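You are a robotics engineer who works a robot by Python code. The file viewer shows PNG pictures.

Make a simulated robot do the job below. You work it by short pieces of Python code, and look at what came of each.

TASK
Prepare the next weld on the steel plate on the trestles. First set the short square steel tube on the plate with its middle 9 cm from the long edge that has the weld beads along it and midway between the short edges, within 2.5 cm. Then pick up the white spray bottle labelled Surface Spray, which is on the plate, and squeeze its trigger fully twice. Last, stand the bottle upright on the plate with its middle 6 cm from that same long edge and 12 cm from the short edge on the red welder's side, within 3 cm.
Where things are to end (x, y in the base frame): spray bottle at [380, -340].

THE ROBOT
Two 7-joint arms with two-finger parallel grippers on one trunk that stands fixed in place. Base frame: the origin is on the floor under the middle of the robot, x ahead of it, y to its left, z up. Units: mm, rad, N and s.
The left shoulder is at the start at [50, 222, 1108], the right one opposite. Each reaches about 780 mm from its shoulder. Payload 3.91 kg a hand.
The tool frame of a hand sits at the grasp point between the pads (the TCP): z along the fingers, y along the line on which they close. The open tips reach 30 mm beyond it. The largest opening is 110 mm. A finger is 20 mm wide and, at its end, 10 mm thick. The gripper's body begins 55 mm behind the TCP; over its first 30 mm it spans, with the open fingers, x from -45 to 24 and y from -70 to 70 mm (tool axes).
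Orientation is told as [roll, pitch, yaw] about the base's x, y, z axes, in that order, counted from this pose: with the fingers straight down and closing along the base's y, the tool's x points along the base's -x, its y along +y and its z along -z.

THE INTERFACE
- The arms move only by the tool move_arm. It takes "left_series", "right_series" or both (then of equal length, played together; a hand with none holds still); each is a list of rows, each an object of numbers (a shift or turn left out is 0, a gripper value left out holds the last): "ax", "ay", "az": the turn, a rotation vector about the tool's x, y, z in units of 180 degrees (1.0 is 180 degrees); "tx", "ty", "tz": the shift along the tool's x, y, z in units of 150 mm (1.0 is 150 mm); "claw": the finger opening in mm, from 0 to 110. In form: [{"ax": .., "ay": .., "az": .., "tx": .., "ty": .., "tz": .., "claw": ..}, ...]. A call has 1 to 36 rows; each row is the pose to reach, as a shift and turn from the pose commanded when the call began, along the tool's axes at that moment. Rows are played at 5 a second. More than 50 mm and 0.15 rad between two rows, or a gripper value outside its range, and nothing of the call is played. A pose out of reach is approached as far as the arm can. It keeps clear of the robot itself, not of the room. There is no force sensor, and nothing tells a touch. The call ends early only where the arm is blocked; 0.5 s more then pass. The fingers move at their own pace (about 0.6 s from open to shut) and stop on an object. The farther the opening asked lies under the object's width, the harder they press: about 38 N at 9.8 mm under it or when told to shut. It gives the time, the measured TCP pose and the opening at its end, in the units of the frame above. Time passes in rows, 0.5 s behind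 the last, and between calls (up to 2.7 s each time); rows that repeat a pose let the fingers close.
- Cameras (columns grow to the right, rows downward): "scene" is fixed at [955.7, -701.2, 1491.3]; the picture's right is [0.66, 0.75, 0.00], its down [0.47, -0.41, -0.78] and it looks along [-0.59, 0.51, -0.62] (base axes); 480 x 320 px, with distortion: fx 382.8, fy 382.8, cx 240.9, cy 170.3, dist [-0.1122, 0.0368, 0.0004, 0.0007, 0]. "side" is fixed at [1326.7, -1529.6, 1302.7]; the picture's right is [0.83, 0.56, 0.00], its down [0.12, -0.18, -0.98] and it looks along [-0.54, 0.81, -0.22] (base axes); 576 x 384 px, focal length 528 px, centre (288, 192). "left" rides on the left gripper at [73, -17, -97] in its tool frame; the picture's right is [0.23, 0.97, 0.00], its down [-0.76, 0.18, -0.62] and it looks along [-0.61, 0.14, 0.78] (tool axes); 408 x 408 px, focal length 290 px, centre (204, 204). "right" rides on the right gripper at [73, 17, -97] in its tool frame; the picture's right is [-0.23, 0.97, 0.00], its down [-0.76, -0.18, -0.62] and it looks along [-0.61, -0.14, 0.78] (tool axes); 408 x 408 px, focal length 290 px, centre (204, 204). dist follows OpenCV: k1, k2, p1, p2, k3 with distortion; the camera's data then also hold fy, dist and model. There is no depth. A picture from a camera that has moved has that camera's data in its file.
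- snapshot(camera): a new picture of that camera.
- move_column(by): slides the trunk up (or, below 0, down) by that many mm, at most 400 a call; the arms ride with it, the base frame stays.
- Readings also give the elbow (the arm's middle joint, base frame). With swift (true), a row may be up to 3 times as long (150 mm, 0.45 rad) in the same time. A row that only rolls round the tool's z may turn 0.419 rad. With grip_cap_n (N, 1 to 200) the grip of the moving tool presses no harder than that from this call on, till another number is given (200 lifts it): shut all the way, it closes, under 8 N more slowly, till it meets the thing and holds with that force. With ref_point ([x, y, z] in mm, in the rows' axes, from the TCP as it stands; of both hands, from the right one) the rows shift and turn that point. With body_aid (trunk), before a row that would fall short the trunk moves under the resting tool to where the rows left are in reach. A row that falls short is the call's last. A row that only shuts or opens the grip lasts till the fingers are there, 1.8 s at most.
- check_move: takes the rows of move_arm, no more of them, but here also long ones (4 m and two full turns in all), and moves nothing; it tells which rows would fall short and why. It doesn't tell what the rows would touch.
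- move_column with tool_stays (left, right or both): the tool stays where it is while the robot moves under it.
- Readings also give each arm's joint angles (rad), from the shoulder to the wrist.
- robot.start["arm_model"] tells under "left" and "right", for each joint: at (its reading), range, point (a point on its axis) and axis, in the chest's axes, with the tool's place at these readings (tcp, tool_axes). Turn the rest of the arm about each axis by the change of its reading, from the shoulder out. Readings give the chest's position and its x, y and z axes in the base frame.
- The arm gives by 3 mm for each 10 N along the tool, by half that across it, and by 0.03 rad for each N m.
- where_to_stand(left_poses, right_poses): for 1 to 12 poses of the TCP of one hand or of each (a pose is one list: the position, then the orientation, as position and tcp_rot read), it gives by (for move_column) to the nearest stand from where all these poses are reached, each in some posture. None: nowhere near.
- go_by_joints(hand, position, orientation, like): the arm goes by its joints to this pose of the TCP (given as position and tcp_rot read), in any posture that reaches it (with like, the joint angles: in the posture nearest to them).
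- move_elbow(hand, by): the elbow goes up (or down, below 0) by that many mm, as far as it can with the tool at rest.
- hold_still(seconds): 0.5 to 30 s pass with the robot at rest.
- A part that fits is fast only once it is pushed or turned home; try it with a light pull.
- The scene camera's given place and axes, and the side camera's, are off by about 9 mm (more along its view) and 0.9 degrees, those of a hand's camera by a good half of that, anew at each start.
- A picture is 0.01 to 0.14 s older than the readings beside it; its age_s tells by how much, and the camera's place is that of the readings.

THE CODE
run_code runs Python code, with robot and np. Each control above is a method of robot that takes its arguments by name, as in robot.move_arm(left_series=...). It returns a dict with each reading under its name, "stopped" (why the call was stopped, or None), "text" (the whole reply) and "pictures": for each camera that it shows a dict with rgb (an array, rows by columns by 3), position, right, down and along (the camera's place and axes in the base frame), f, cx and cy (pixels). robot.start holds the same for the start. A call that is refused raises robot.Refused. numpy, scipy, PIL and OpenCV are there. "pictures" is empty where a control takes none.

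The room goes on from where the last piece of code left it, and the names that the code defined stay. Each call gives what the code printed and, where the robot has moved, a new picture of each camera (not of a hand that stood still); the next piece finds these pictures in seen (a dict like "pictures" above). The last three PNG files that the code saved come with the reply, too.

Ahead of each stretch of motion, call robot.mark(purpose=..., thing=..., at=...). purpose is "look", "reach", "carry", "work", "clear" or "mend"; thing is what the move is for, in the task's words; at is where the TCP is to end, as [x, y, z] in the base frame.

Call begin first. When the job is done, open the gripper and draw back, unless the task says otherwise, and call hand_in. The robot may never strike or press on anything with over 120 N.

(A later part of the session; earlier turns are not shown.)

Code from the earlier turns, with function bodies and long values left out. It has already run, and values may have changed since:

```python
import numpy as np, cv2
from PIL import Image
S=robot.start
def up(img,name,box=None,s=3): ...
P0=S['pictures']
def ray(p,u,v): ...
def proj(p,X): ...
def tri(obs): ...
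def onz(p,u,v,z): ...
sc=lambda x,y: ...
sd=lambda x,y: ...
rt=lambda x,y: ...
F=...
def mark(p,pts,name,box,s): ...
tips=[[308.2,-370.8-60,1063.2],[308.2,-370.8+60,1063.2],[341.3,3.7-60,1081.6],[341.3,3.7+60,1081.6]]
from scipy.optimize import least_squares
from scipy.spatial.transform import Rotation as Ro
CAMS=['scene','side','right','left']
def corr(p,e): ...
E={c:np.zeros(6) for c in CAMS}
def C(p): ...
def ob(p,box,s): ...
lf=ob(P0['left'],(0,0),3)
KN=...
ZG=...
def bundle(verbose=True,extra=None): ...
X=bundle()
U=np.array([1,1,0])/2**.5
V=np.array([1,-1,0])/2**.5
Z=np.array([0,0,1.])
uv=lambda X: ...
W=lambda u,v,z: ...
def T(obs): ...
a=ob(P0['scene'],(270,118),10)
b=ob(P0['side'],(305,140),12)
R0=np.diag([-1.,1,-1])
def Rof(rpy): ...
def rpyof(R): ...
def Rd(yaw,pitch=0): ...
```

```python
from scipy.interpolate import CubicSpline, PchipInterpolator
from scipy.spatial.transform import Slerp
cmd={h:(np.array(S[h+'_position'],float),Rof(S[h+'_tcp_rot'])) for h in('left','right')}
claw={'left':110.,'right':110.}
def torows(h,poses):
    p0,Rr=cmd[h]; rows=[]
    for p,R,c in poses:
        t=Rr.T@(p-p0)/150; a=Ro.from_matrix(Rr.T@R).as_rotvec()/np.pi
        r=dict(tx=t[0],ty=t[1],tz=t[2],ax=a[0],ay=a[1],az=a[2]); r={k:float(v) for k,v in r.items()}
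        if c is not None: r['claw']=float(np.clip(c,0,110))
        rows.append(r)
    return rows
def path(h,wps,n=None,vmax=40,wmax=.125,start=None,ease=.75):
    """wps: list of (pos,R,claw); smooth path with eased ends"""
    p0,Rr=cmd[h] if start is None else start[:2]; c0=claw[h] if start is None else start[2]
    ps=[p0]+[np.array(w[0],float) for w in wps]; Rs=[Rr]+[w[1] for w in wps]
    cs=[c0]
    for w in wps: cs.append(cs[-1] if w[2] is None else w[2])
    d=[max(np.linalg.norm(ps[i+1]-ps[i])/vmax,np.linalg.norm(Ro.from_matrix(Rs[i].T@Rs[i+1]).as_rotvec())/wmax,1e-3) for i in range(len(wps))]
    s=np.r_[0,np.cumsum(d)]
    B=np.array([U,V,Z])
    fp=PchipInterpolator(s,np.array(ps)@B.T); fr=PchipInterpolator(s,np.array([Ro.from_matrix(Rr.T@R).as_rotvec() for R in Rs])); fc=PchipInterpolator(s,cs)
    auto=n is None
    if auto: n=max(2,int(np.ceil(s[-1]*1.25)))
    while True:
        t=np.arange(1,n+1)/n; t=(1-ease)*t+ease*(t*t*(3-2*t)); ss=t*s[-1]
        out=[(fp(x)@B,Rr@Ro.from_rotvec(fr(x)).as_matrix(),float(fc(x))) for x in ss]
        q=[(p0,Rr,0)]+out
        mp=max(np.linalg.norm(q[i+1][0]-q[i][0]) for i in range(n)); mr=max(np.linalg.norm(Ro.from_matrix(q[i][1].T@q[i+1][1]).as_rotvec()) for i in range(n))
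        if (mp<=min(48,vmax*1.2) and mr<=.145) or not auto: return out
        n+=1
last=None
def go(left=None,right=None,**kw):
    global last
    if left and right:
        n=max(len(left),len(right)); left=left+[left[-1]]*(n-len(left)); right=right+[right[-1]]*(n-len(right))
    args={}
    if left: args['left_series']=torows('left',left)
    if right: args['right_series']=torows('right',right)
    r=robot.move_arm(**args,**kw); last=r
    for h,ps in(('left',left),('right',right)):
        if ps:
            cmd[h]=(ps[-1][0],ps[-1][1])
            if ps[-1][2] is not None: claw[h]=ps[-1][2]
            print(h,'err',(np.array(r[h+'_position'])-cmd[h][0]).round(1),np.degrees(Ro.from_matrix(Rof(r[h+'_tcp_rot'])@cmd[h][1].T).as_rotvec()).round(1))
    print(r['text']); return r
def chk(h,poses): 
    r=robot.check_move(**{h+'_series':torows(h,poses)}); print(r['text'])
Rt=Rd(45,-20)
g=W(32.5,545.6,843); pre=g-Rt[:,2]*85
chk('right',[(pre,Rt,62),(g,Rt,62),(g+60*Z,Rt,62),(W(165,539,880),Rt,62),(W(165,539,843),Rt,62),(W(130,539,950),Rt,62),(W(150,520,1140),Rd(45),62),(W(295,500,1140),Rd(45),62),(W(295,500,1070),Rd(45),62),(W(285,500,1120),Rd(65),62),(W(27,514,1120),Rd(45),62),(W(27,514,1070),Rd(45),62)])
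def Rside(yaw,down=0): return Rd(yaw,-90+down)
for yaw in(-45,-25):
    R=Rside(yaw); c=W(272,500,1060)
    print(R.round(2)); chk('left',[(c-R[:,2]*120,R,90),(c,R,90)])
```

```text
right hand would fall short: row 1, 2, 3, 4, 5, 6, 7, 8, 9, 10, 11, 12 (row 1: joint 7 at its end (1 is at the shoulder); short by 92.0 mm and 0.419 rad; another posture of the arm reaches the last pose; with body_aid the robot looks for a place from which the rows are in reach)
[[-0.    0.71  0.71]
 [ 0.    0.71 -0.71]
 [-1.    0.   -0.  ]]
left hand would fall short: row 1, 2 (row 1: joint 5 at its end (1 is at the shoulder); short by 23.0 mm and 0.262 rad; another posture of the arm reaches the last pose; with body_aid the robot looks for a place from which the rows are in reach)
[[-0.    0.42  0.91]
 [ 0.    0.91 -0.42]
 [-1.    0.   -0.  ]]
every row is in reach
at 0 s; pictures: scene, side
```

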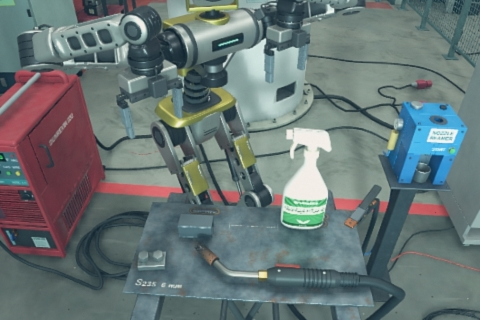

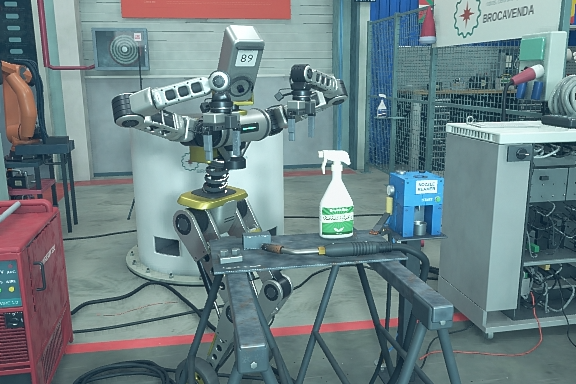

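```python
AM=S['arm_model']
def fk(h,q,chest=1108.,full=False):
    m=AM[h]; R=np.eye(3); t=np.zeros(3); pts=[]
    for i in range(7):
        p=np.array(m['point'][i]); ax=np.array(m['axis'][i]); ax=ax/np.linalg.norm(ax)
        pts.append(R@p+t+[0,0,chest])
        Ri=Ro.from_rotvec(ax*(q[i]-m['at'][i])).as_matrix()
        t=R@(p-Ri@p)+t; R=R@Ri
    P=R@np.array(m['tcp'])+t+[0,0,chest]; Rr=R@np.array(m['tool_axes']).T
    return (P,Rr,np.array(pts)) if full else (P,Rr)
def ik(h,p,R,q0,chest=1108.,w=3.):
    lo,hi=np.array(AM[h]['range']).T
    def res(q):
        P,Rr=fk(h,q,chest)
        return np.r_[P-p,300*Ro.from_matrix(Rr@R.T).as_rotvec(),w*(q-q0),30*np.maximum(0,q-(hi-.25)),30*np.maximum(0,lo+.25-q)]
    o=least_squares(res,np.clip(q0,lo+1e-3,hi-1e-3),bounds=(lo,hi)); return o.x,np.linalg.norm(o.fun[:6])
def sim(h,wps,q=None,chest=1108.,start=None):
    q=np.array(AM[h]['at'] if q is None else q); st=start or (*cmd[h],claw[h])
    for w in wps:
        for p,R,c in path(h,[w],start=st): q,e=ik(h,p,R,q,chest)
        st=(w[0],w[1],w[2]); pts=fk(h,q,chest,True)[2]
        print(np.round(w[0]),q.round(2),'err',round(e,1),'elb',pts[3].round(),'wr',pts[5].round())
    return q
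Rt=Rd(-135,20); print(Rt.round(2))
g=W(32.5,545.6,843); pre=g-Rt[:,2]*85
seq=[(pre,Rt,62),(g,Rt,62),(g+60*Z,Rt,62),(W(165,539,880),Rt,62),(W(165,539,843),Rt,62),(W(130,539,950),Rt,62),(W(150,520,1140),Rd(-135),62),(W(295,500,1140),Rd(-135),62),(W(295,500,1070),Rd(-135),62),(W(285,500,1120),Rd(-115),62),(W(27,514,1120),Rd(-135),62),(W(27,514,1070),Rd(-135),62)]
chk('right',seq); sim('right',seq)
for yaw in(-45,-25,-15):
    R=Rside(yaw); c=W(272,500,1060)
    print(yaw); sim('left',[(c-R[:,2]*120,R,90),(c,R,90)])
```

```text
[[ 0.66  0.71  0.24]
 [ 0.66 -0.71  0.24]
 [ 0.34  0.   -0.94]]
every row is in reach
[ 388. -383.  923.] [-0.1   1.86 -0.12  1.97 -1.21  0.94 -0.5 ] err 0.0 elb [  78. -509. 1187.] wr [ 342. -429. 1101.]
[ 409. -363.  843.] [-0.7   1.98  0.17  1.9  -1.23  0.62 -0.47] err 0.0 elb [ 143. -494. 1187.] wr [ 363. -409. 1022.]
[ 409. -363.  903.] [-0.44  1.95  0.11  1.94 -1.18  0.81 -0.46] err 0.0 elb [ 116. -498. 1201.] wr [ 363. -409. 1082.]
[ 498. -264.  880.] [-0.96  2.36  0.5   1.71 -1.03  0.62 -0.31] err 0.3 elb [ 240. -424. 1219.] wr [ 452. -311. 1059.]
[ 498. -264.  843.] [-1.04  2.41  0.46  1.68 -1.01  0.51 -0.33] err 0.7 elb [ 255. -415. 1207.] wr [ 451. -311. 1022.]
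[ 473. -289.  950.] [-0.7   2.25  0.45  1.81 -1.    0.8  -0.35] err 0.0 elb [ 188. -449. 1244.] wr [ 427. -335. 1129.]
[ 474. -262. 1140.] [-0.87  2.42  1.21  1.37 -1.09  1.8  -0.18] err 0.5 elb [ 234. -405. 1255.] wr [ 473. -262. 1330.]
[ 562. -145. 1140.] [-1.14  2.57  1.56  1.28 -1.29  1.75 -0.04] err 70.8 elb [ 287. -368. 1216.] wr [ 499. -196. 1309.]
[ 562. -145. 1070.] [-1.15  2.57  1.38  1.34 -1.25  1.59 -0.03] err 56.7 elb [ 289. -368. 1210.] wr [ 511. -187. 1252.]
[ 555. -152. 1120.] [-1.15  2.57  1.52  1.29 -1.28  1.74 -0.39] err 57.5 elb [ 288. -368. 1213.] wr [ 504. -194. 1295.]
[ 383. -344. 1120.] [-0.45  2.09  0.81  1.74 -1.05  1.76 -0.25] err 0.0 elb [ 132. -474. 1246.] wr [ 383. -344. 1310.]
[ 383. -344. 1070.] [-0.5   2.03  0.77  1.85 -1.13  1.66 -0.22] err 0.0 elb [ 132. -484. 1226.] wr [ 382. -344. 1260.]
-45
[ 461.  -76. 1060.] [ 0.53  0.07 -0.67  2.1  -2.86  0.86 -2.94] err 5.3 elb [214. 232. 859.] wr [ 330.   62. 1061.]
[ 546. -161. 1060.] [ 0.77 -0.14 -0.72  1.57 -2.86  0.64 -2.97] err 7.5 elb [264. 168. 907.] wr [ 417.  -22. 1061.]
-25
[ 437. -111. 1060.] [ 2.36 -0.26 -2.29  2.06 -2.8   1.38 -0.52] err 0.9 elb [ 259.  130. 1300.] wr [ 265.  -31. 1061.]
[ 546. -161. 1060.] [ 2.17 -0.31 -2.37  1.55 -2.86  1.05 -0.63] err 1.9 elb [ 289.  117. 1253.] wr [ 373.  -82. 1061.]
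-15
[ 430. -130. 1060.] [ 2.14 -0.26 -2.09  1.94 -2.69  1.6  -0.81] err 0.5 elb [ 293.  129. 1253.] wr [ 246.  -81. 1060.]
[ 546. -161. 1060.] [ 2.05 -0.31 -2.23  1.48 -2.74  1.22 -0.86] err 0.7 elb [ 302.  116. 1227.] wr [ 362. -112. 1061.]
at 0 s; pictures: scene, side
```

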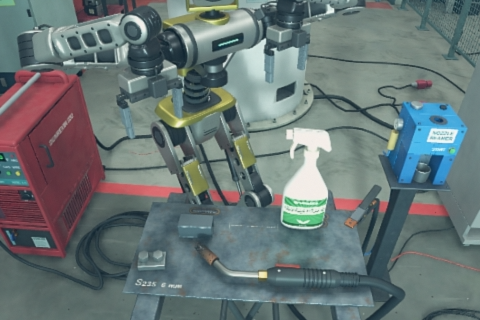

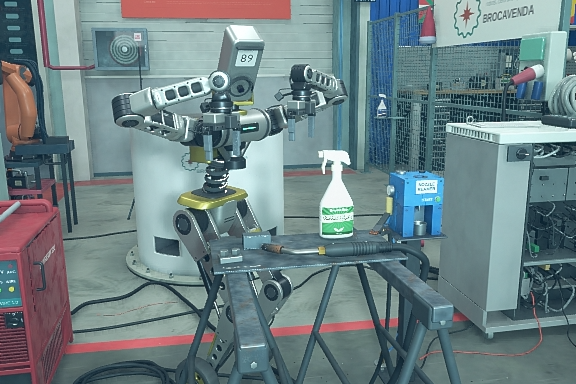

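```python
robot.mark(purpose='reach',thing='square steel tube',at=[float(x) for x in g])
pre=g-Rt[:,2]*75
ps=path('right',[(pre,Rt,64)],ease=.5); print(len(ps))
r=go(right=ps)
```

```text
24
right err [ 0.3 -0.6  0. ] [-0.3 -0.1  0.3]
time_s: 5.6
left_position: [341.4, 3.7, 1111.7]
left_tcp_rot: [0.0, -0.002, 0.0]
left_gripper_width: 110.3
left_joint angles: [2.0, 0.26, -1.375, 1.702, -1.107, 1.799, -1.604]
left_elbow: [315.4, 280.7, 1226.4]
right_position: [390.9, -381.6, 913.5]
right_tcp_rot: [0.005, 0.347, -2.35]
right_gripper_width: 64.2
right_joint angles: [-0.124, 1.611, 0.059, 1.965, -1.421, 1.173, -0.426]
right_elbow: [69.0, -522.1, 1112.3]
right joints allow a turn about the tool's z of: [4.538, -2.443]
trunk travel left (down, up): [-350.0, 132.0]
chest position: [0.4, -0.1, 1102.3]
chest axes: [[1.0, 0.0, -0.0002], [0.0, 1.0, -0.0001], [0.0002, 0.0001, 1.0]]
at 6 s; pictures: scene, right, side
```

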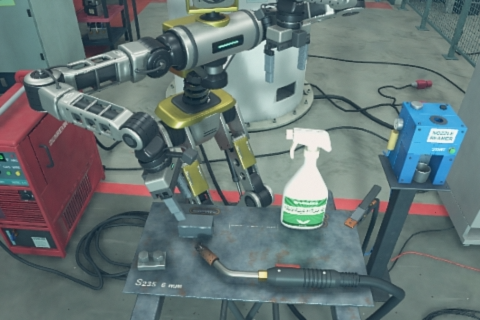

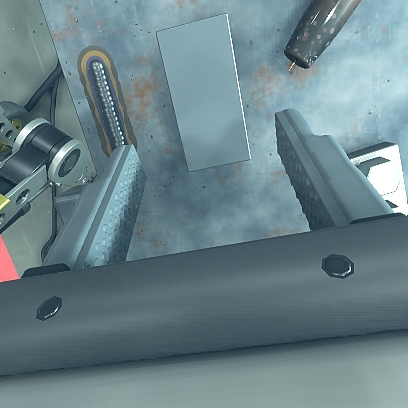

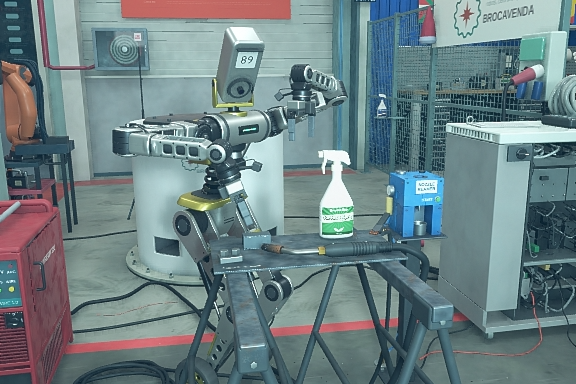

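```python
def keep():
    d={}
    for c in seen:
        d[c]=dict(seen[c]); d[c]['name']=c
    return d
P1=keep()
up(P1['right']['rgb'],'a.png',(40,0,360,200),5)
def fingertips(r,h):
    p=np.array(r[h+'_position']);R=Rof(r[h+'_tcp_rot']);w=r[h+'_gripper_width']
    return [p+R@[0,s*(w/2+5),30] for s in(-1,1)]
r1=r
mark(C(P1['scene']),fingertips(r,'right'),'b.png',(130,150,250,280),9)
for k in ZG['tubetop']+['beadL','beadR']: print(k,proj(C(P1['right']),X[k]))
```

```text
tube_top_farL [243.0883882  163.43517302]
tube_top_farR [218.55374198  19.86308101]
tube_top_nearL [183.30376602 175.77674851]
tube_top_nearR [148.64255374  38.8636967 ]
beadL [119.89856897 156.44707537]
beadR [91.28013613 65.87504904]
at 6 s; pictures: a.png, b.png
```

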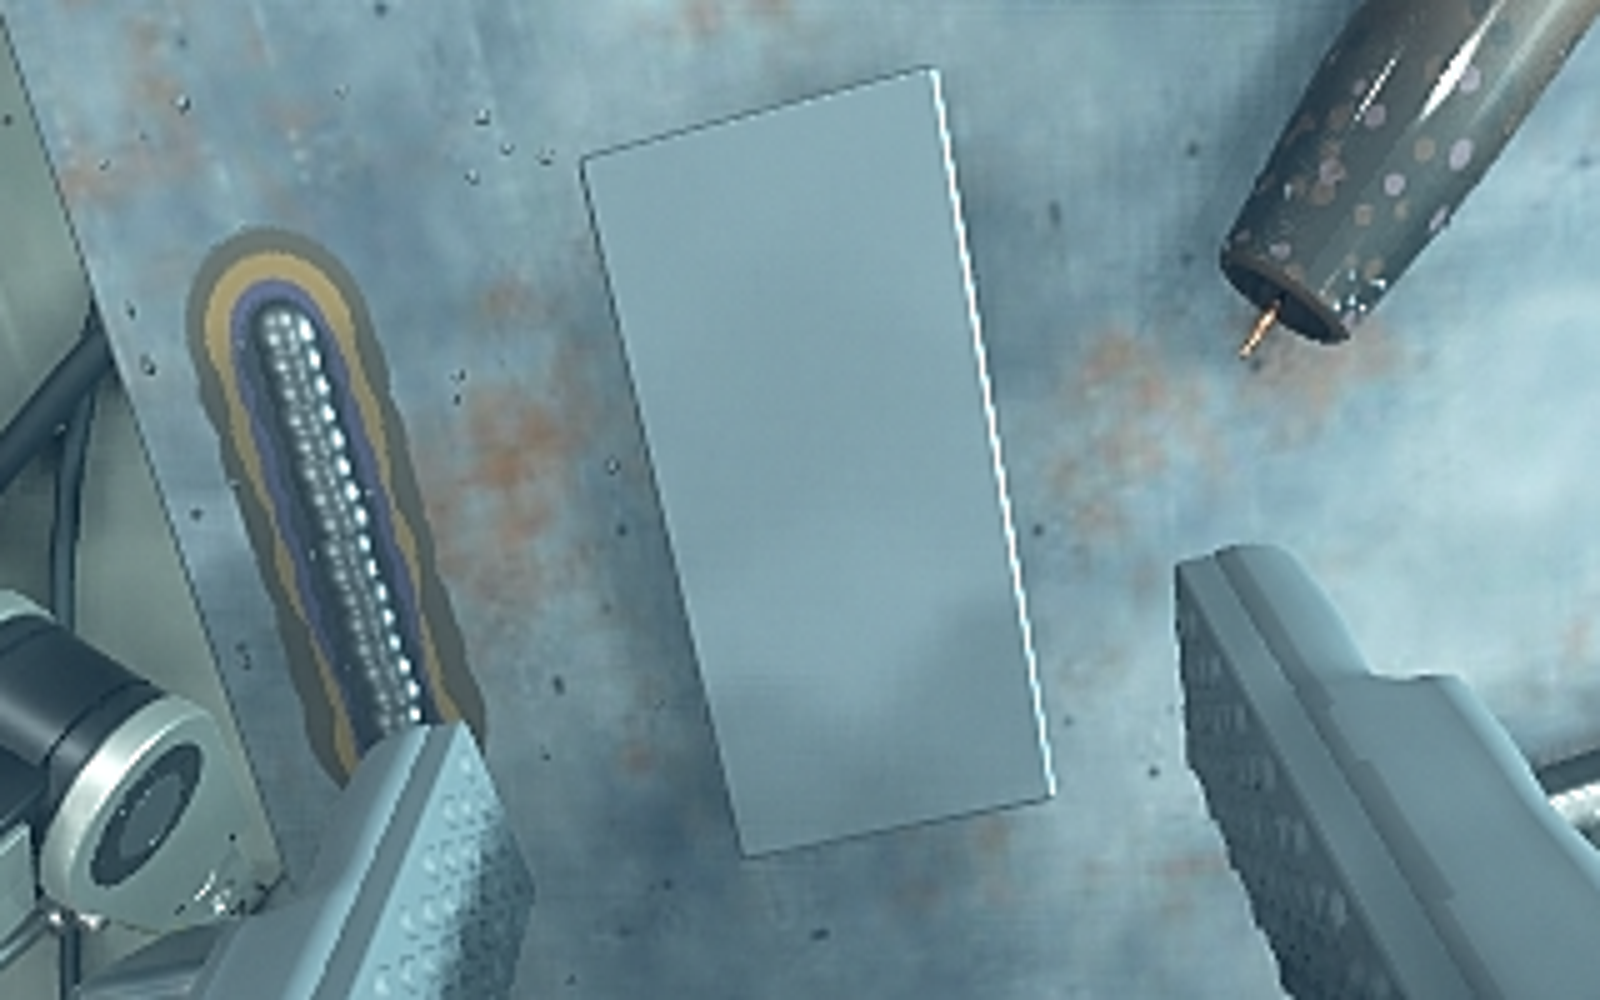

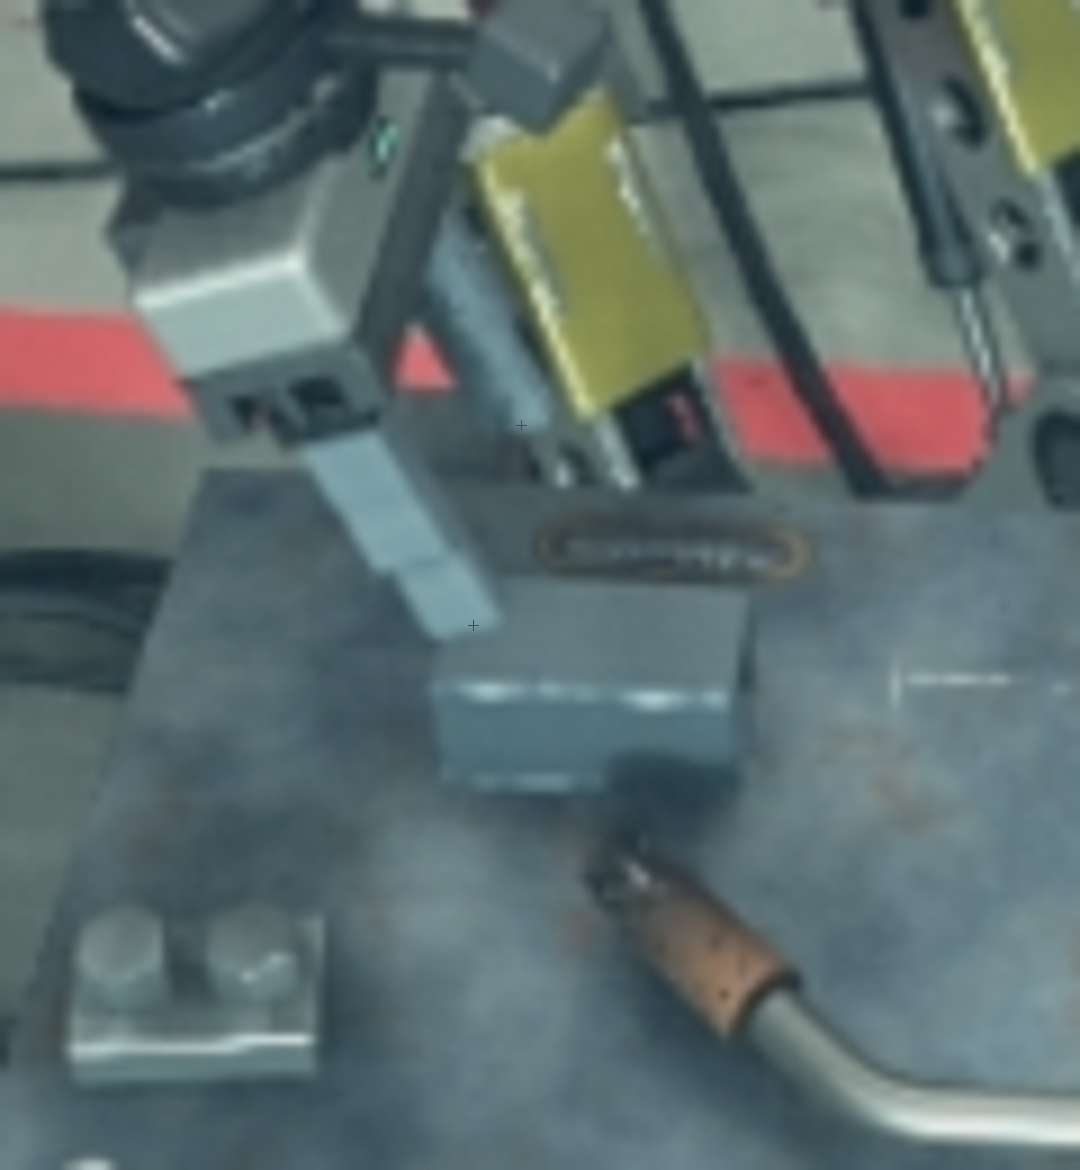

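```python
a=ob(P1['right'],(40,0),5)
F['tube_top_farL'].append(a(1055,796));F['tube_top_farR'].append(a(938,66));F['tube_top_nearL'].append(a(747,858));F['tube_top_nearR'].append(a(581,160))
F['beadR'].append(a(283,300))
F['torchtip']=[sc(435,680),sd(368,582),rt(639,503),a(1283,300)]
b=ob(P1['scene'],(130,150),9); ft=fingertips(r1,'right')
KN+= [(ft[1],b(470,626)),(ft[0],b(524,427))]
X=bundle()
for k in ZG['tubetop']+['torchtip','A','B','C','chalkL','chalkR','nozzle','trigtip','headback']: print(k,uv(X[k]))
print('wire',uv(onz(C(P1['right']),*a(1243,357)[1:],822)))
print('edge',[uv(onz(C(P1['right']),*a(*q)[1:],805)) for q in[(3,25),(140,450),(280,860)]])
```

```text
scene [  2.   -7.2 -10.3] [0.03 0.47 0.16]
side [-2.5 -0.5  1.6] [-0.06 -0.44  0.53]
right [-0.6  6.3  8.8] [-0.17  0.03  0.22]
left [ 2.1  1.5 -0.8] [-0.15  0.21  0.02]
A [ 253.3 -387.1  807.1] [[0.4, 0.1], [-0.5, 0.1]]
B [ 449.3 -582.7  807. ] [[-0.4, -0.1], [0.5, -0.2]]
C [ 821.8 -211.6  807. ] [[-0.1, 0.1], [0.1, -0.6]]
tube_top_farL [ 400.6 -402.1  845.9] [[-0.3, -0.1], [-0.3, 0.4], [0.0, 0.3], [-0.1, -0.1]]
tube_top_farR [ 456.6 -346.7  845.8] [[-1.1, 0.3], [-0.0, 0.0], [0.2, 0.3], [-0.1, -0.0]]
tube_top_nearL [ 373.1 -374.8  846. ] [[0.4, 0.1], [-0.2, 0.1], [0.1, -0.2], [0.1, 0.0]]
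tube_top_nearR [ 428.9 -318.7  845.8] [[-0.1, 0.5], [-0.3, -0.2], [0.1, 0.2], [-0.1, 0.0]]
chalkL [ 451.3 -286.1  807.1] [[0.3, -0.1], [-0.2, -0.1]]
chalkR [ 534.5 -201.7  807.1] [[0.2, -0.1], [-0.1, -0.0]]
bolt1 [ 414.9 -505.2  838.2] [[0.5, 0.2], [-0.1, -0.3], [-0.2, -0.1]]
bolt2 [ 434.9 -480.2  837.7] [[-0.1, 0.3], [-0.2, -0.4], [0.2, -0.0]]
nozzle [ 520.1 -184.2 1066.2] [[-0.2, -0.1], [0.3, 0.1]]
trigtip [ 534.8 -175.1 1005.8] [[-0.3, -0.1], [0.4, 0.1]]
headback [ 593.9 -122.1 1032.8] [[-0.0, -0.0], [0.0, 0.0]]
brass [ 621.9 -336.2  825.6] [[0.6, -0.5], [-0.1, 0.2], [-0.5, -0.0]]
S [ 450.3 -544.6  807.2] [[-0.5, 0.4], [0.4, -0.2]]
clampcu [647.6 -57.8 811.3] [[0.2, 0.2], [-0.2, -0.3], [-0.0, -0.1]]
clampend [628.3  86.3 836.5] [[-0.4, 0.3], [0.2, 0.3]]
beadL [ 347.8 -326.4  807.1] [[-0.2, 0.2], [0.1, -0.0]]
beadR [ 393.9 -279.9  807. ] [[0.3, -0.0], [-0.0, 0.4], [-0.1, 0.2]]
torchtip [ 462.9 -393.3  825. ] [[0.4, -0.7], [-0.6, 0.4], [0.0, -0.4], [0.2, -0.1]]
[[-0.1, -0.5], [-0.2, 0.1], [0.3, -0.2], [-0.1, 0.2], [0.4, 0.3], [0.0, 0.2], [0.5, 0.2], [0.3, -0.2], [0.5, -0.3], [-0.2, -0.4]]
{'plate': np.float64(807.078154311578), 'tubetop': np.float64(845.871589125194)}
tube_top_farL [ -1.  567.6 845.9]
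tube_top_farR [ 77.7 568.  845.8]
tube_top_nearL [ -1.2 528.9 846. ]
tube_top_nearR [ 77.9 528.6 845.8]
torchtip [ 49.2 605.4 825. ]
A [-94.6 452.8 807.1]
B [-94.3 729.8 807. ]
C [431.5 730.7 807. ]
chalkL [116.8 521.4 807.1]
chalkR [235.3 520.6 807.1]
nozzle [ 237.5  498.  1066.2]
trigtip [ 254.3  501.9 1005.8]
headback [ 333.6  506.3 1032.8]
wire [ 44.1 600.4 822. ]
edge [array([121.3, 449.4, 805. ]), array([ 67.2, 448.4, 805. ]), array([  5.2, 448.6, 805. ])]
at 6 s; pictures: none, as the robot has not moved
```

```python
g=W(32.5,548,844.5)
robot.mark(purpose='reach',thing='square steel tube',at=[float(x) for x in g])
ps=path('right',[(g,Rt,58)],vmax=20)
ps+=[(g,Rt,58),(g,Rt,0)]
r=go(right=ps)
```

```text
right err [ 0.5 -0.1 -0.6] [-0.2  0.   0.1]
time_s: 7.6
left_position: [341.3, 3.7, 1111.6]
left_tcp_rot: [0.0, -0.002, 0.0]
left_gripper_width: 110.3
left_joint angles: [2.0, 0.26, -1.375, 1.702, -1.107, 1.799, -1.604]
left_elbow: [313.0, 282.1, 1228.3]
right_position: [411.0, -364.6, 843.9]
right_tcp_rot: [0.002, 0.347, -2.353]
right_gripper_width: 40.1
right_joint angles: [-0.719, 1.909, 0.26, 1.892, -1.293, 0.714, -0.443]
right_elbow: [132.0, -500.9, 1168.5]
right joints allow a turn about the tool's z of: [4.712, -2.618]
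trunk travel left (down, up): [-345.0, 138.0]
chest position: [0.3, -0.1, 1102.3]
chest axes: [[1.0, 0.0, 0.0], [0.0, 1.0, -0.0001], [0.0, 0.0001, 1.0]]
at 8 s; pictures: scene, right, side
```

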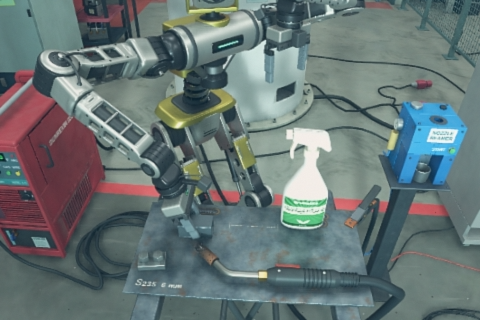

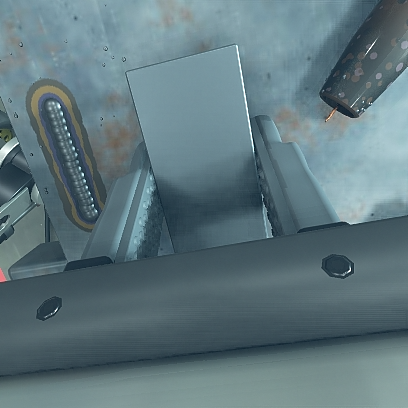

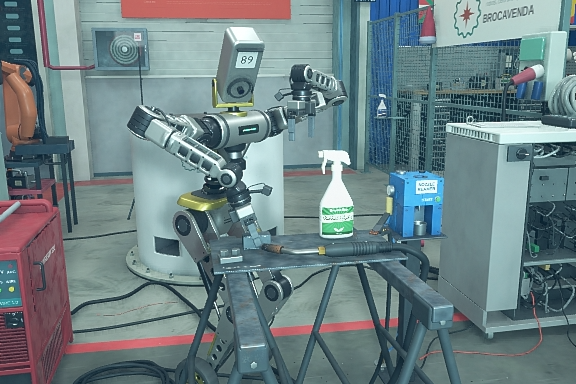

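```python
g2=W(164.5,541,844.0)
robot.mark(purpose='carry',thing='square steel tube',at=[float(x) for x in g2])
ps=path('right',[(W(36,547.5,868),Rt,None),(W(98,544.5,884),Rt,None),(W(161,541,866),Rt,None),(g2,Rt,None)],vmax=20,ease=.9)
print(len(ps))
r=go(right=ps)
```

```text
12
right err [-0.3 -0.6 -0.4] [0.1 0.1 0.2]
time_s: 10.5
left_position: [341.3, 3.7, 1111.7]
left_tcp_rot: [0.0, -0.002, 0.0]
left_gripper_width: 110.3
left_joint angles: [2.0, 0.26, -1.375, 1.702, -1.107, 1.799, -1.604]
left_elbow: [313.0, 282.1, 1228.3]
right_position: [498.6, -266.8, 843.6]
right_tcp_rot: [-0.002, 0.349, -2.354]
right_gripper_width: 40.1
right_joint angles: [-1.061, 2.36, 0.531, 1.682, -1.08, 0.571, -0.3]
right_elbow: [249.7, -426.8, 1194.8]
right joints allow a turn about the tool's z of: [3.665, -2.793]
trunk travel left (down, up): [-345.0, 138.0]
chest position: [0.3, -0.2, 1102.4]
chest axes: [[1.0, 0.0, 0.0], [0.0, 1.0, 0.0], [0.0, 0.0, 1.0]]
at 10 s; pictures: scene, right, side
```

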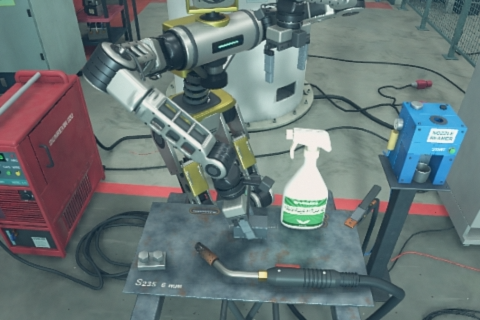

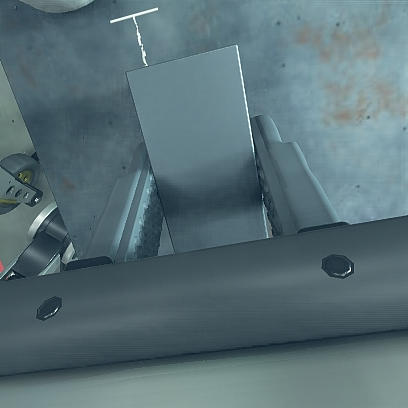

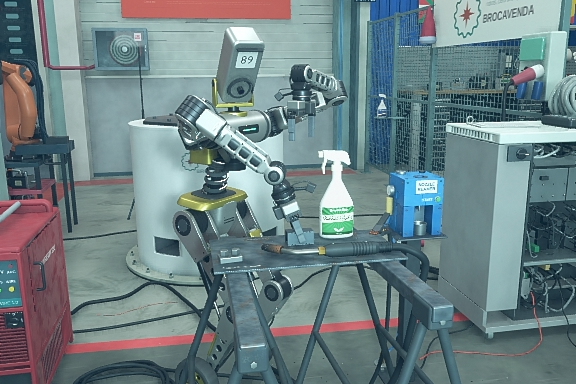

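```python
P2=keep(); r2=r
print('edge',[uv(onz(C(P2['right']),u,v,806.5)) for u,v in[(1,60),(35,155)]],'tube',[uv(onz(C(P2['right']),u,v,846)) for u,v in[(126,71),(238,44)]],'chalk',uv(onz(C(P2['right']),134,15,806.5)))
hg=W(290,501,1070); hpre=hg-Rt[:,2]*70
seq=[(W(148,541,900),Rt,66),(W(165,525,1030),Rt,66),(W(215,505,1120),Rt,66),(hpre,Rt,66),(hg,Rt,66),(hg+60*Z,Rd(-110,20),66),(W(22,516,1130),Rt,66),(W(22,516,1070),Rt,66)]
chk('right',seq)
def best(h,p,R,chest=1102.,N=25):
    lo,hi=np.array(AM[h]['range']).T; rng=np.random.default_rng(0); out=[]
    for i in range(N):
        def res(q):
            P,Rr=fk(h,q,chest); return np.r_[P-p,300*Ro.from_matrix(Rr@R.T).as_rotvec(),3*((q-(lo+hi)/2)/((hi-lo)/2))**4]
        o=least_squares(res,rng.uniform(lo+.3,hi-.3),bounds=(lo,hi),max_nfev=60)
        if np.linalg.norm(o.fun[:6])<1 and not any(np.abs(o.x-q).max()<.2 for q in out): out.append(o.x)
    for q in out: print('   ',q.round(2),'margin',np.minimum(q-lo,hi-q).min().round(2),'elb',fk(h,q,chest,True)[2][3].round())
for yaw,dn in((-45,0),(-25,0),(-25,20),(0,0),(0,20)):
    print(yaw,dn); R=Rside(yaw,dn); c=np.array([545,-150,1070.]); best('left',c,R,N=10)
    chk('left',[(c-R[:,2]*100,R,90),(c,R,90)])
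```

```text
edge [array([234.8, 451. , 806.5]), array([187.9, 449. , 806.5])] tube [array([209.9, 522. , 846. ]), array([209.3, 561.6, 846. ])] chalk [237.6 520.7 806.5]
right hand would fall short: row 6 (row 6: joint 1, 2 at its end (1 is at the shoulder); short by 45.0 mm and 0.332 rad; another posture of the arm reaches the last pose; with body_aid the robot looks for a place from which the rows are in reach)
-45 0
    [ 1.26  0.18 -1.31  1.62  0.   -0.61  1.21] margin 0.58 elb [ 334.  258. 1017.]
    [ 0.63 -0.34 -0.48  1.62 -2.85  0.77  2.96] margin 0.01 elb [227. 113. 888.]
left hand would fall short: row 1, 2 (row 1: joint 5 at its end (1 is at the shoulder); short by 20.0 mm and 0.209 rad; another posture of the arm reaches the last pose; with body_aid the robot looks for a place from which the rows are in reach)
-25 0
    [ 0.96 -0.09 -1.03  1.6   2.82  1.   -2.18] margin 0.04 elb [298. 178. 942.]
    [ 2.22 -0.28 -2.37  1.6  -2.86  1.03 -0.61] margin 0.0 elb [ 283.  126. 1262.]
    [ 1.22  0.02 -1.3   1.6  -0.21 -1.07  1.28] margin 0.42 elb [ 331.  208. 1003.]
every row is in reach
-25 20
    [ 1.59  0.03 -1.48  1.54  0.44 -1.15  1.3 ] margin 0.43 elb [ 348.  211. 1108.]
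    [ 1.93 -0.01 -1.86  1.54 -2.51  0.97 -1.49] margin 0.35 elb [ 331.  201. 1201.]
every row is in reach
0 0
    [ 1.05 -0.31 -1.14  1.35  2.53  1.42 -1.97] margin 0.09 elb [295. 114. 971.]
    [ 1.92 -0.33 -2.04  1.35 -2.68  1.49 -1.11] margin 0.08 elb [ 313.  110. 1188.]
every row is in reach
0 20
    [ 1.72 -0.22 -1.62  1.31  0.51 -1.51  1.59] margin 0.18 elb [ 333.  137. 1143.]
    [ 1.93 -0.26 -1.85  1.31 -2.38  1.38 -1.37] margin 0.14 elb [ 317.  128. 1197.]
every row is in reach
at 10 s; pictures: scene, side
```

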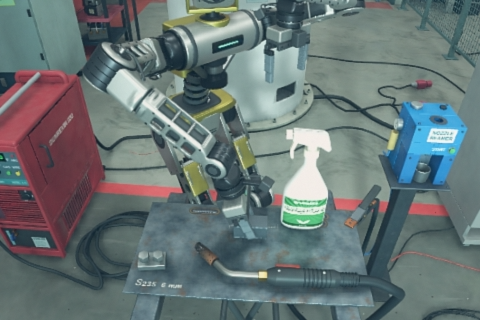

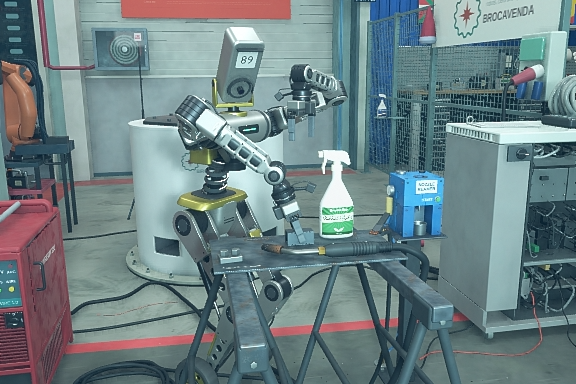

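```python
def mik(h,p,R,q0,chest=1102.):
    lo,hi=np.array(AM[h]['range']).T
    def res(q):
        P,Rr=fk(h,q,chest); return np.r_[P-p,300*Ro.from_matrix(Rr@R.T).as_rotvec(),3*((q-(lo+hi)/2)/((hi-lo)/2))**10]
    o=least_squares(res,q0,bounds=(lo,hi),max_nfev=80); q=o.x
    return q,np.minimum(q-lo,hi-q).min(),np.linalg.norm(o.fun[:6])
qr=np.array(r2['right_joint angles']); ql=np.array([1.93,-0.01,-1.86,1.54,-2.51,0.97,-1.49])
for tilt in(20,28,35):
    for z in(1070,1130):
        q,m,e=mik('right',W(290,501,z),Rd(-135,tilt),qr); print('grasp',tilt,z,q.round(2),round(m,2),round(e,1))
for (x,y) in((540,-170),(520,-200),(490,-200),(470,-170),(470,-230)):
    for dy in(0,10,20,30):
        c=np.array([x,y,1135.]); q,m,e=mik('right',c,Rd(-135+dy,25),qr)
        nz=Rd(-135+dy)[:,0]*-1
        q2,m2,e2=mik('left',c+nz*10-62*Z,Rside(-45+dy,20),ql)
        print(x,y,dy,'R',round(m,2),round(e,1),q.round(1),'L',round(m2,2),round(e2,1),q2.round(1))
```

```text
grasp 20 1070 [-1.1   2.57  1.29  1.33 -1.16  1.31 -0.08] 0.0 0.5
grasp 20 1130 [-1.14  2.57  1.55  1.26 -1.26  1.52 -0.06] 0.0 10.4
grasp 28 1070 [-1.    2.5   1.14  1.44 -1.07  1.08 -0.09] 0.06 0.1
grasp 28 1130 [-0.99  2.53  1.29  1.32 -1.08  1.27 -0.1 ] 0.03 0.2
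grasp 35 1070 [-0.94  2.45  1.05  1.53 -1.04  0.9  -0.11] 0.11 0.1
grasp 35 1130 [-0.93  2.47  1.2   1.42 -1.03  1.08 -0.11] 0.1 0.1
540 -170 0 R 0.08 0.1 [-0.9  2.5  1.3  1.4 -1.1  1.3 -0.1] L 0.39 0.0 [ 1.8  0.1 -1.7  1.5 -2.5  0.7 -1.9]
540 -170 10 R 0.07 0.1 [-1.   2.5  1.3  1.3 -1.   1.4 -0.3] L 0.36 0.0 [ 2.  -0.  -1.9  1.5 -2.5  0.7 -1.5]
540 -170 20 R 0.05 0.1 [-1.   2.5  1.3  1.2 -0.9  1.4 -0.5] L 0.27 0.0 [ 2.  -0.1 -1.9  1.5 -2.4  0.9 -1.4]
540 -170 30 R 0.02 0.2 [-1.   2.5  1.3  1.2 -0.9  1.5 -0.8] L 0.2 0.0 [ 2.  -0.2 -1.9  1.4 -2.4  1.2 -1.4]
520 -200 0 R 0.17 0.0 [-0.8  2.4  1.1  1.5 -1.   1.3 -0.1] L 0.37 0.0 [ 1.9 -0.  -1.8  1.5 -2.5  0.7 -1.7]
520 -200 10 R 0.16 0.0 [-0.9  2.4  1.1  1.4 -0.9  1.3 -0.4] L 0.28 0.0 [ 2.  -0.1 -1.9  1.5 -2.5  0.8 -1.5]
520 -200 20 R 0.14 0.0 [-0.9  2.4  1.1  1.3 -0.9  1.4 -0.6] L 0.2 0.0 [ 2.  -0.2 -1.8  1.4 -2.4  1.  -1.5]
520 -200 30 R 0.12 0.1 [-0.9  2.4  1.2  1.3 -0.8  1.5 -0.8] L 0.12 0.0 [ 1.9 -0.3 -1.7  1.3 -2.5  1.2 -1.5]
490 -200 0 R 0.24 0.0 [-0.8  2.3  1.1  1.6 -1.   1.3 -0.1] L 0.33 0.0 [ 1.9 -0.  -1.8  1.6 -2.5  0.7 -1.6]
490 -200 10 R 0.23 0.0 [-0.8  2.3  1.1  1.6 -0.9  1.3 -0.3] L 0.27 0.0 [ 2.1 -0.1 -1.9  1.6 -2.5  0.9 -1.4]
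490 -200 20 R 0.21 0.0 [-0.8  2.4  1.1  1.5 -0.8  1.4 -0.5] L 0.2 0.0 [ 2.  -0.2 -1.8  1.5 -2.4  1.1 -1.4]
490 -200 30 R 0.19 0.0 [-0.8  2.4  1.1  1.4 -0.8  1.4 -0.7] L 0.12 0.0 [ 1.9 -0.3 -1.7  1.4 -2.5  1.3 -1.4]
470 -170 0 R 0.22 0.0 [-0.8  2.3  1.2  1.7 -1.   1.3  0. ] L 0.29 0.0 [ 1.9  0.1 -1.7  1.8 -2.6  0.8 -1.6]
470 -170 10 R 0.22 0.0 [-0.8  2.3  1.2  1.7 -0.9  1.3 -0.2] L 0.34 0.0 [ 2.2 -0.1 -2.   1.8 -2.5  0.9 -1.2]
470 -170 20 R 0.21 0.0 [-0.8  2.4  1.1  1.6 -0.9  1.3 -0.4] L 0.26 0.0 [ 2.1 -0.1 -1.9  1.7 -2.4  1.1 -1.3]
470 -170 30 R 0.19 0.0 [-0.8  2.4  1.2  1.5 -0.8  1.4 -0.6] L 0.2 0.0 [ 2.  -0.2 -1.8  1.6 -2.4  1.3 -1.3]
470 -230 0 R 0.33 0.0 [-0.6  2.2  1.   1.7 -1.   1.3 -0.1] L 0.28 0.0 [ 2.  -0.1 -1.8  1.6 -2.5  0.8 -1.5]
470 -230 10 R 0.32 0.0 [-0.7  2.2  1.   1.6 -0.9  1.3 -0.4] L 0.2 0.0 [ 2.  -0.2 -1.8  1.5 -2.5  1.  -1.5]
470 -230 20 R 0.3 0.0 [-0.7  2.3  1.   1.6 -0.8  1.4 -0.6] L 0.12 0.0 [ 1.9 -0.3 -1.7  1.5 -2.5  1.2 -1.5]
470 -230 30 R 0.27 0.0 [-0.7  2.3  1.   1.5 -0.8  1.4 -0.8] L 0.02 0.2 [ 1.8 -0.4 -1.7  1.3 -2.5  1.4 -1.5]
at 10 s; pictures: none, as the robot has not moved
```

```python
Rh=Rd(-135,30)
hg=W(290,501,1070); hpre=hg-Rh[:,2]*65
robot.mark(purpose='clear',thing='square steel tube',at=[float(x) for x in W(148,541,900)])
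r=go(right=[(g2,Rt,66)])
assert r['right_gripper_width']>58
robot.mark(purpose='reach',thing='spray bottle',at=[float(x) for x in hg])
ps=path('right',[(W(146,541,895),Rt,66),(W(152,525,1015),Rd(-135,27),66),(W(195,506,1105),Rh,66),(hpre,Rh,66)],vmax=34)
print(len(ps)); 
c=robot.check_move(right_series=torows('right',ps)); print(c['text'])
if 'every row' in c['text']: r=go(right=ps)
```

```text
right err [ 0.1 -0.6 -0.1] [-0.   0.   0.1]
time_s: 11.0
left_position: [341.3, 3.6, 1111.6]
left_tcp_rot: [0.0, -0.002, 0.0]
left_gripper_width: 110.3
left_joint angles: [2.0, 0.26, -1.375, 1.703, -1.107, 1.799, -1.604]
left_elbow: [313.0, 282.1, 1228.3]
right_position: [499.0, -266.8, 843.9]
right_tcp_rot: [0.0, 0.349, -2.354]
right_gripper_width: 65.7
right_joint angles: [-1.061, 2.361, 0.531, 1.682, -1.08, 0.571, -0.3]
right_elbow: [248.3, -424.6, 1194.8]
right joints allow a turn about the tool's z of: [3.665, -2.793]
trunk travel left (down, up): [-345.0, 138.0]
chest position: [0.3, -0.2, 1102.3]
chest axes: [[1.0, 0.0, 0.0], [0.0, 1.0, 0.0], [0.0, 0.0, 1.0]]
13
every row is in reach
right err [-1.8 -0.5 -0.8] [-0.  -0.2  0. ]
time_s: 14.1
left_position: [341.2, 3.5, 1111.6]
left_tcp_rot: [0.0, -0.002, 0.0]
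left_gripper_width: 110.3
left_joint angles: [1.998, 0.26, -1.377, 1.705, -1.108, 1.798, -1.602]
left_elbow: [313.0, 282.1, 1228.3]
right_position: [534.5, -172.7, 1125.5]
right_tcp_rot: [0.003, 0.526, -2.354]
right_gripper_width: 65.7
right_joint angles: [-0.726, 2.487, 0.904, 1.489, -0.833, 1.051, -0.206]
right_elbow: [222.2, -388.7, 1278.1]
right joints allow a turn about the tool's z of: [3.316, -2.967]
trunk travel left (down, up): [-345.0, 138.0]
chest position: [0.2, 0.1, 1102.4]
chest axes: [[1.0, 0.0, 0.0001], [0.0, 1.0, 0.0002], [-0.0001, -0.0002, 1.0]]
at 14 s; pictures: scene, right, side
```

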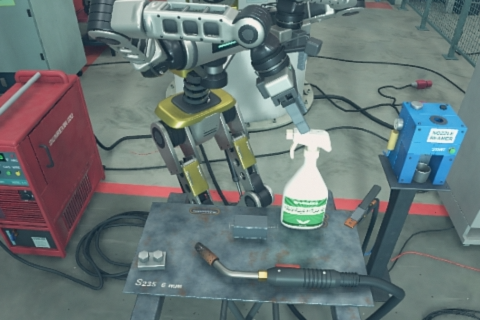

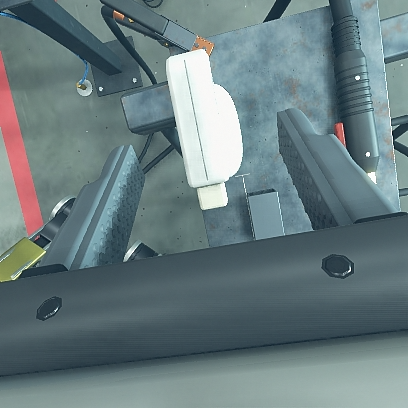

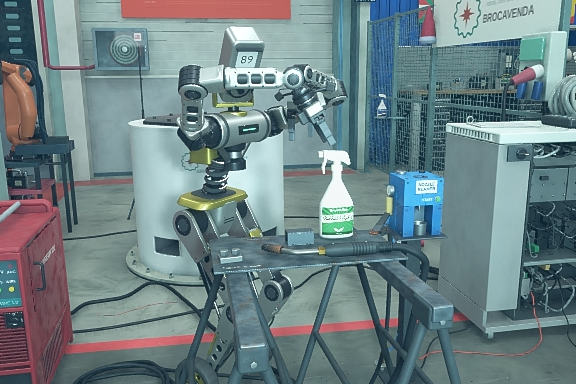

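```python
P3=keep(); r3=r
def upg(img,name,box,s,gam=1):
    im=(255*(img/255.)**gam).astype(np.uint8); up(im,name,box,s)
upg(P3['right']['rgb'],'a.png',(140,30,300,250),6,2.5)
mark(C(P3['scene']),fingertips(r,'right'),'b.png',(220,70,360,250),7)
mark(C(P3['side']),fingertips(r,'right'),'c.png',(275,110,375,255),9)
```

```text
at 14 s; pictures: a.png, b.png, c.png
```

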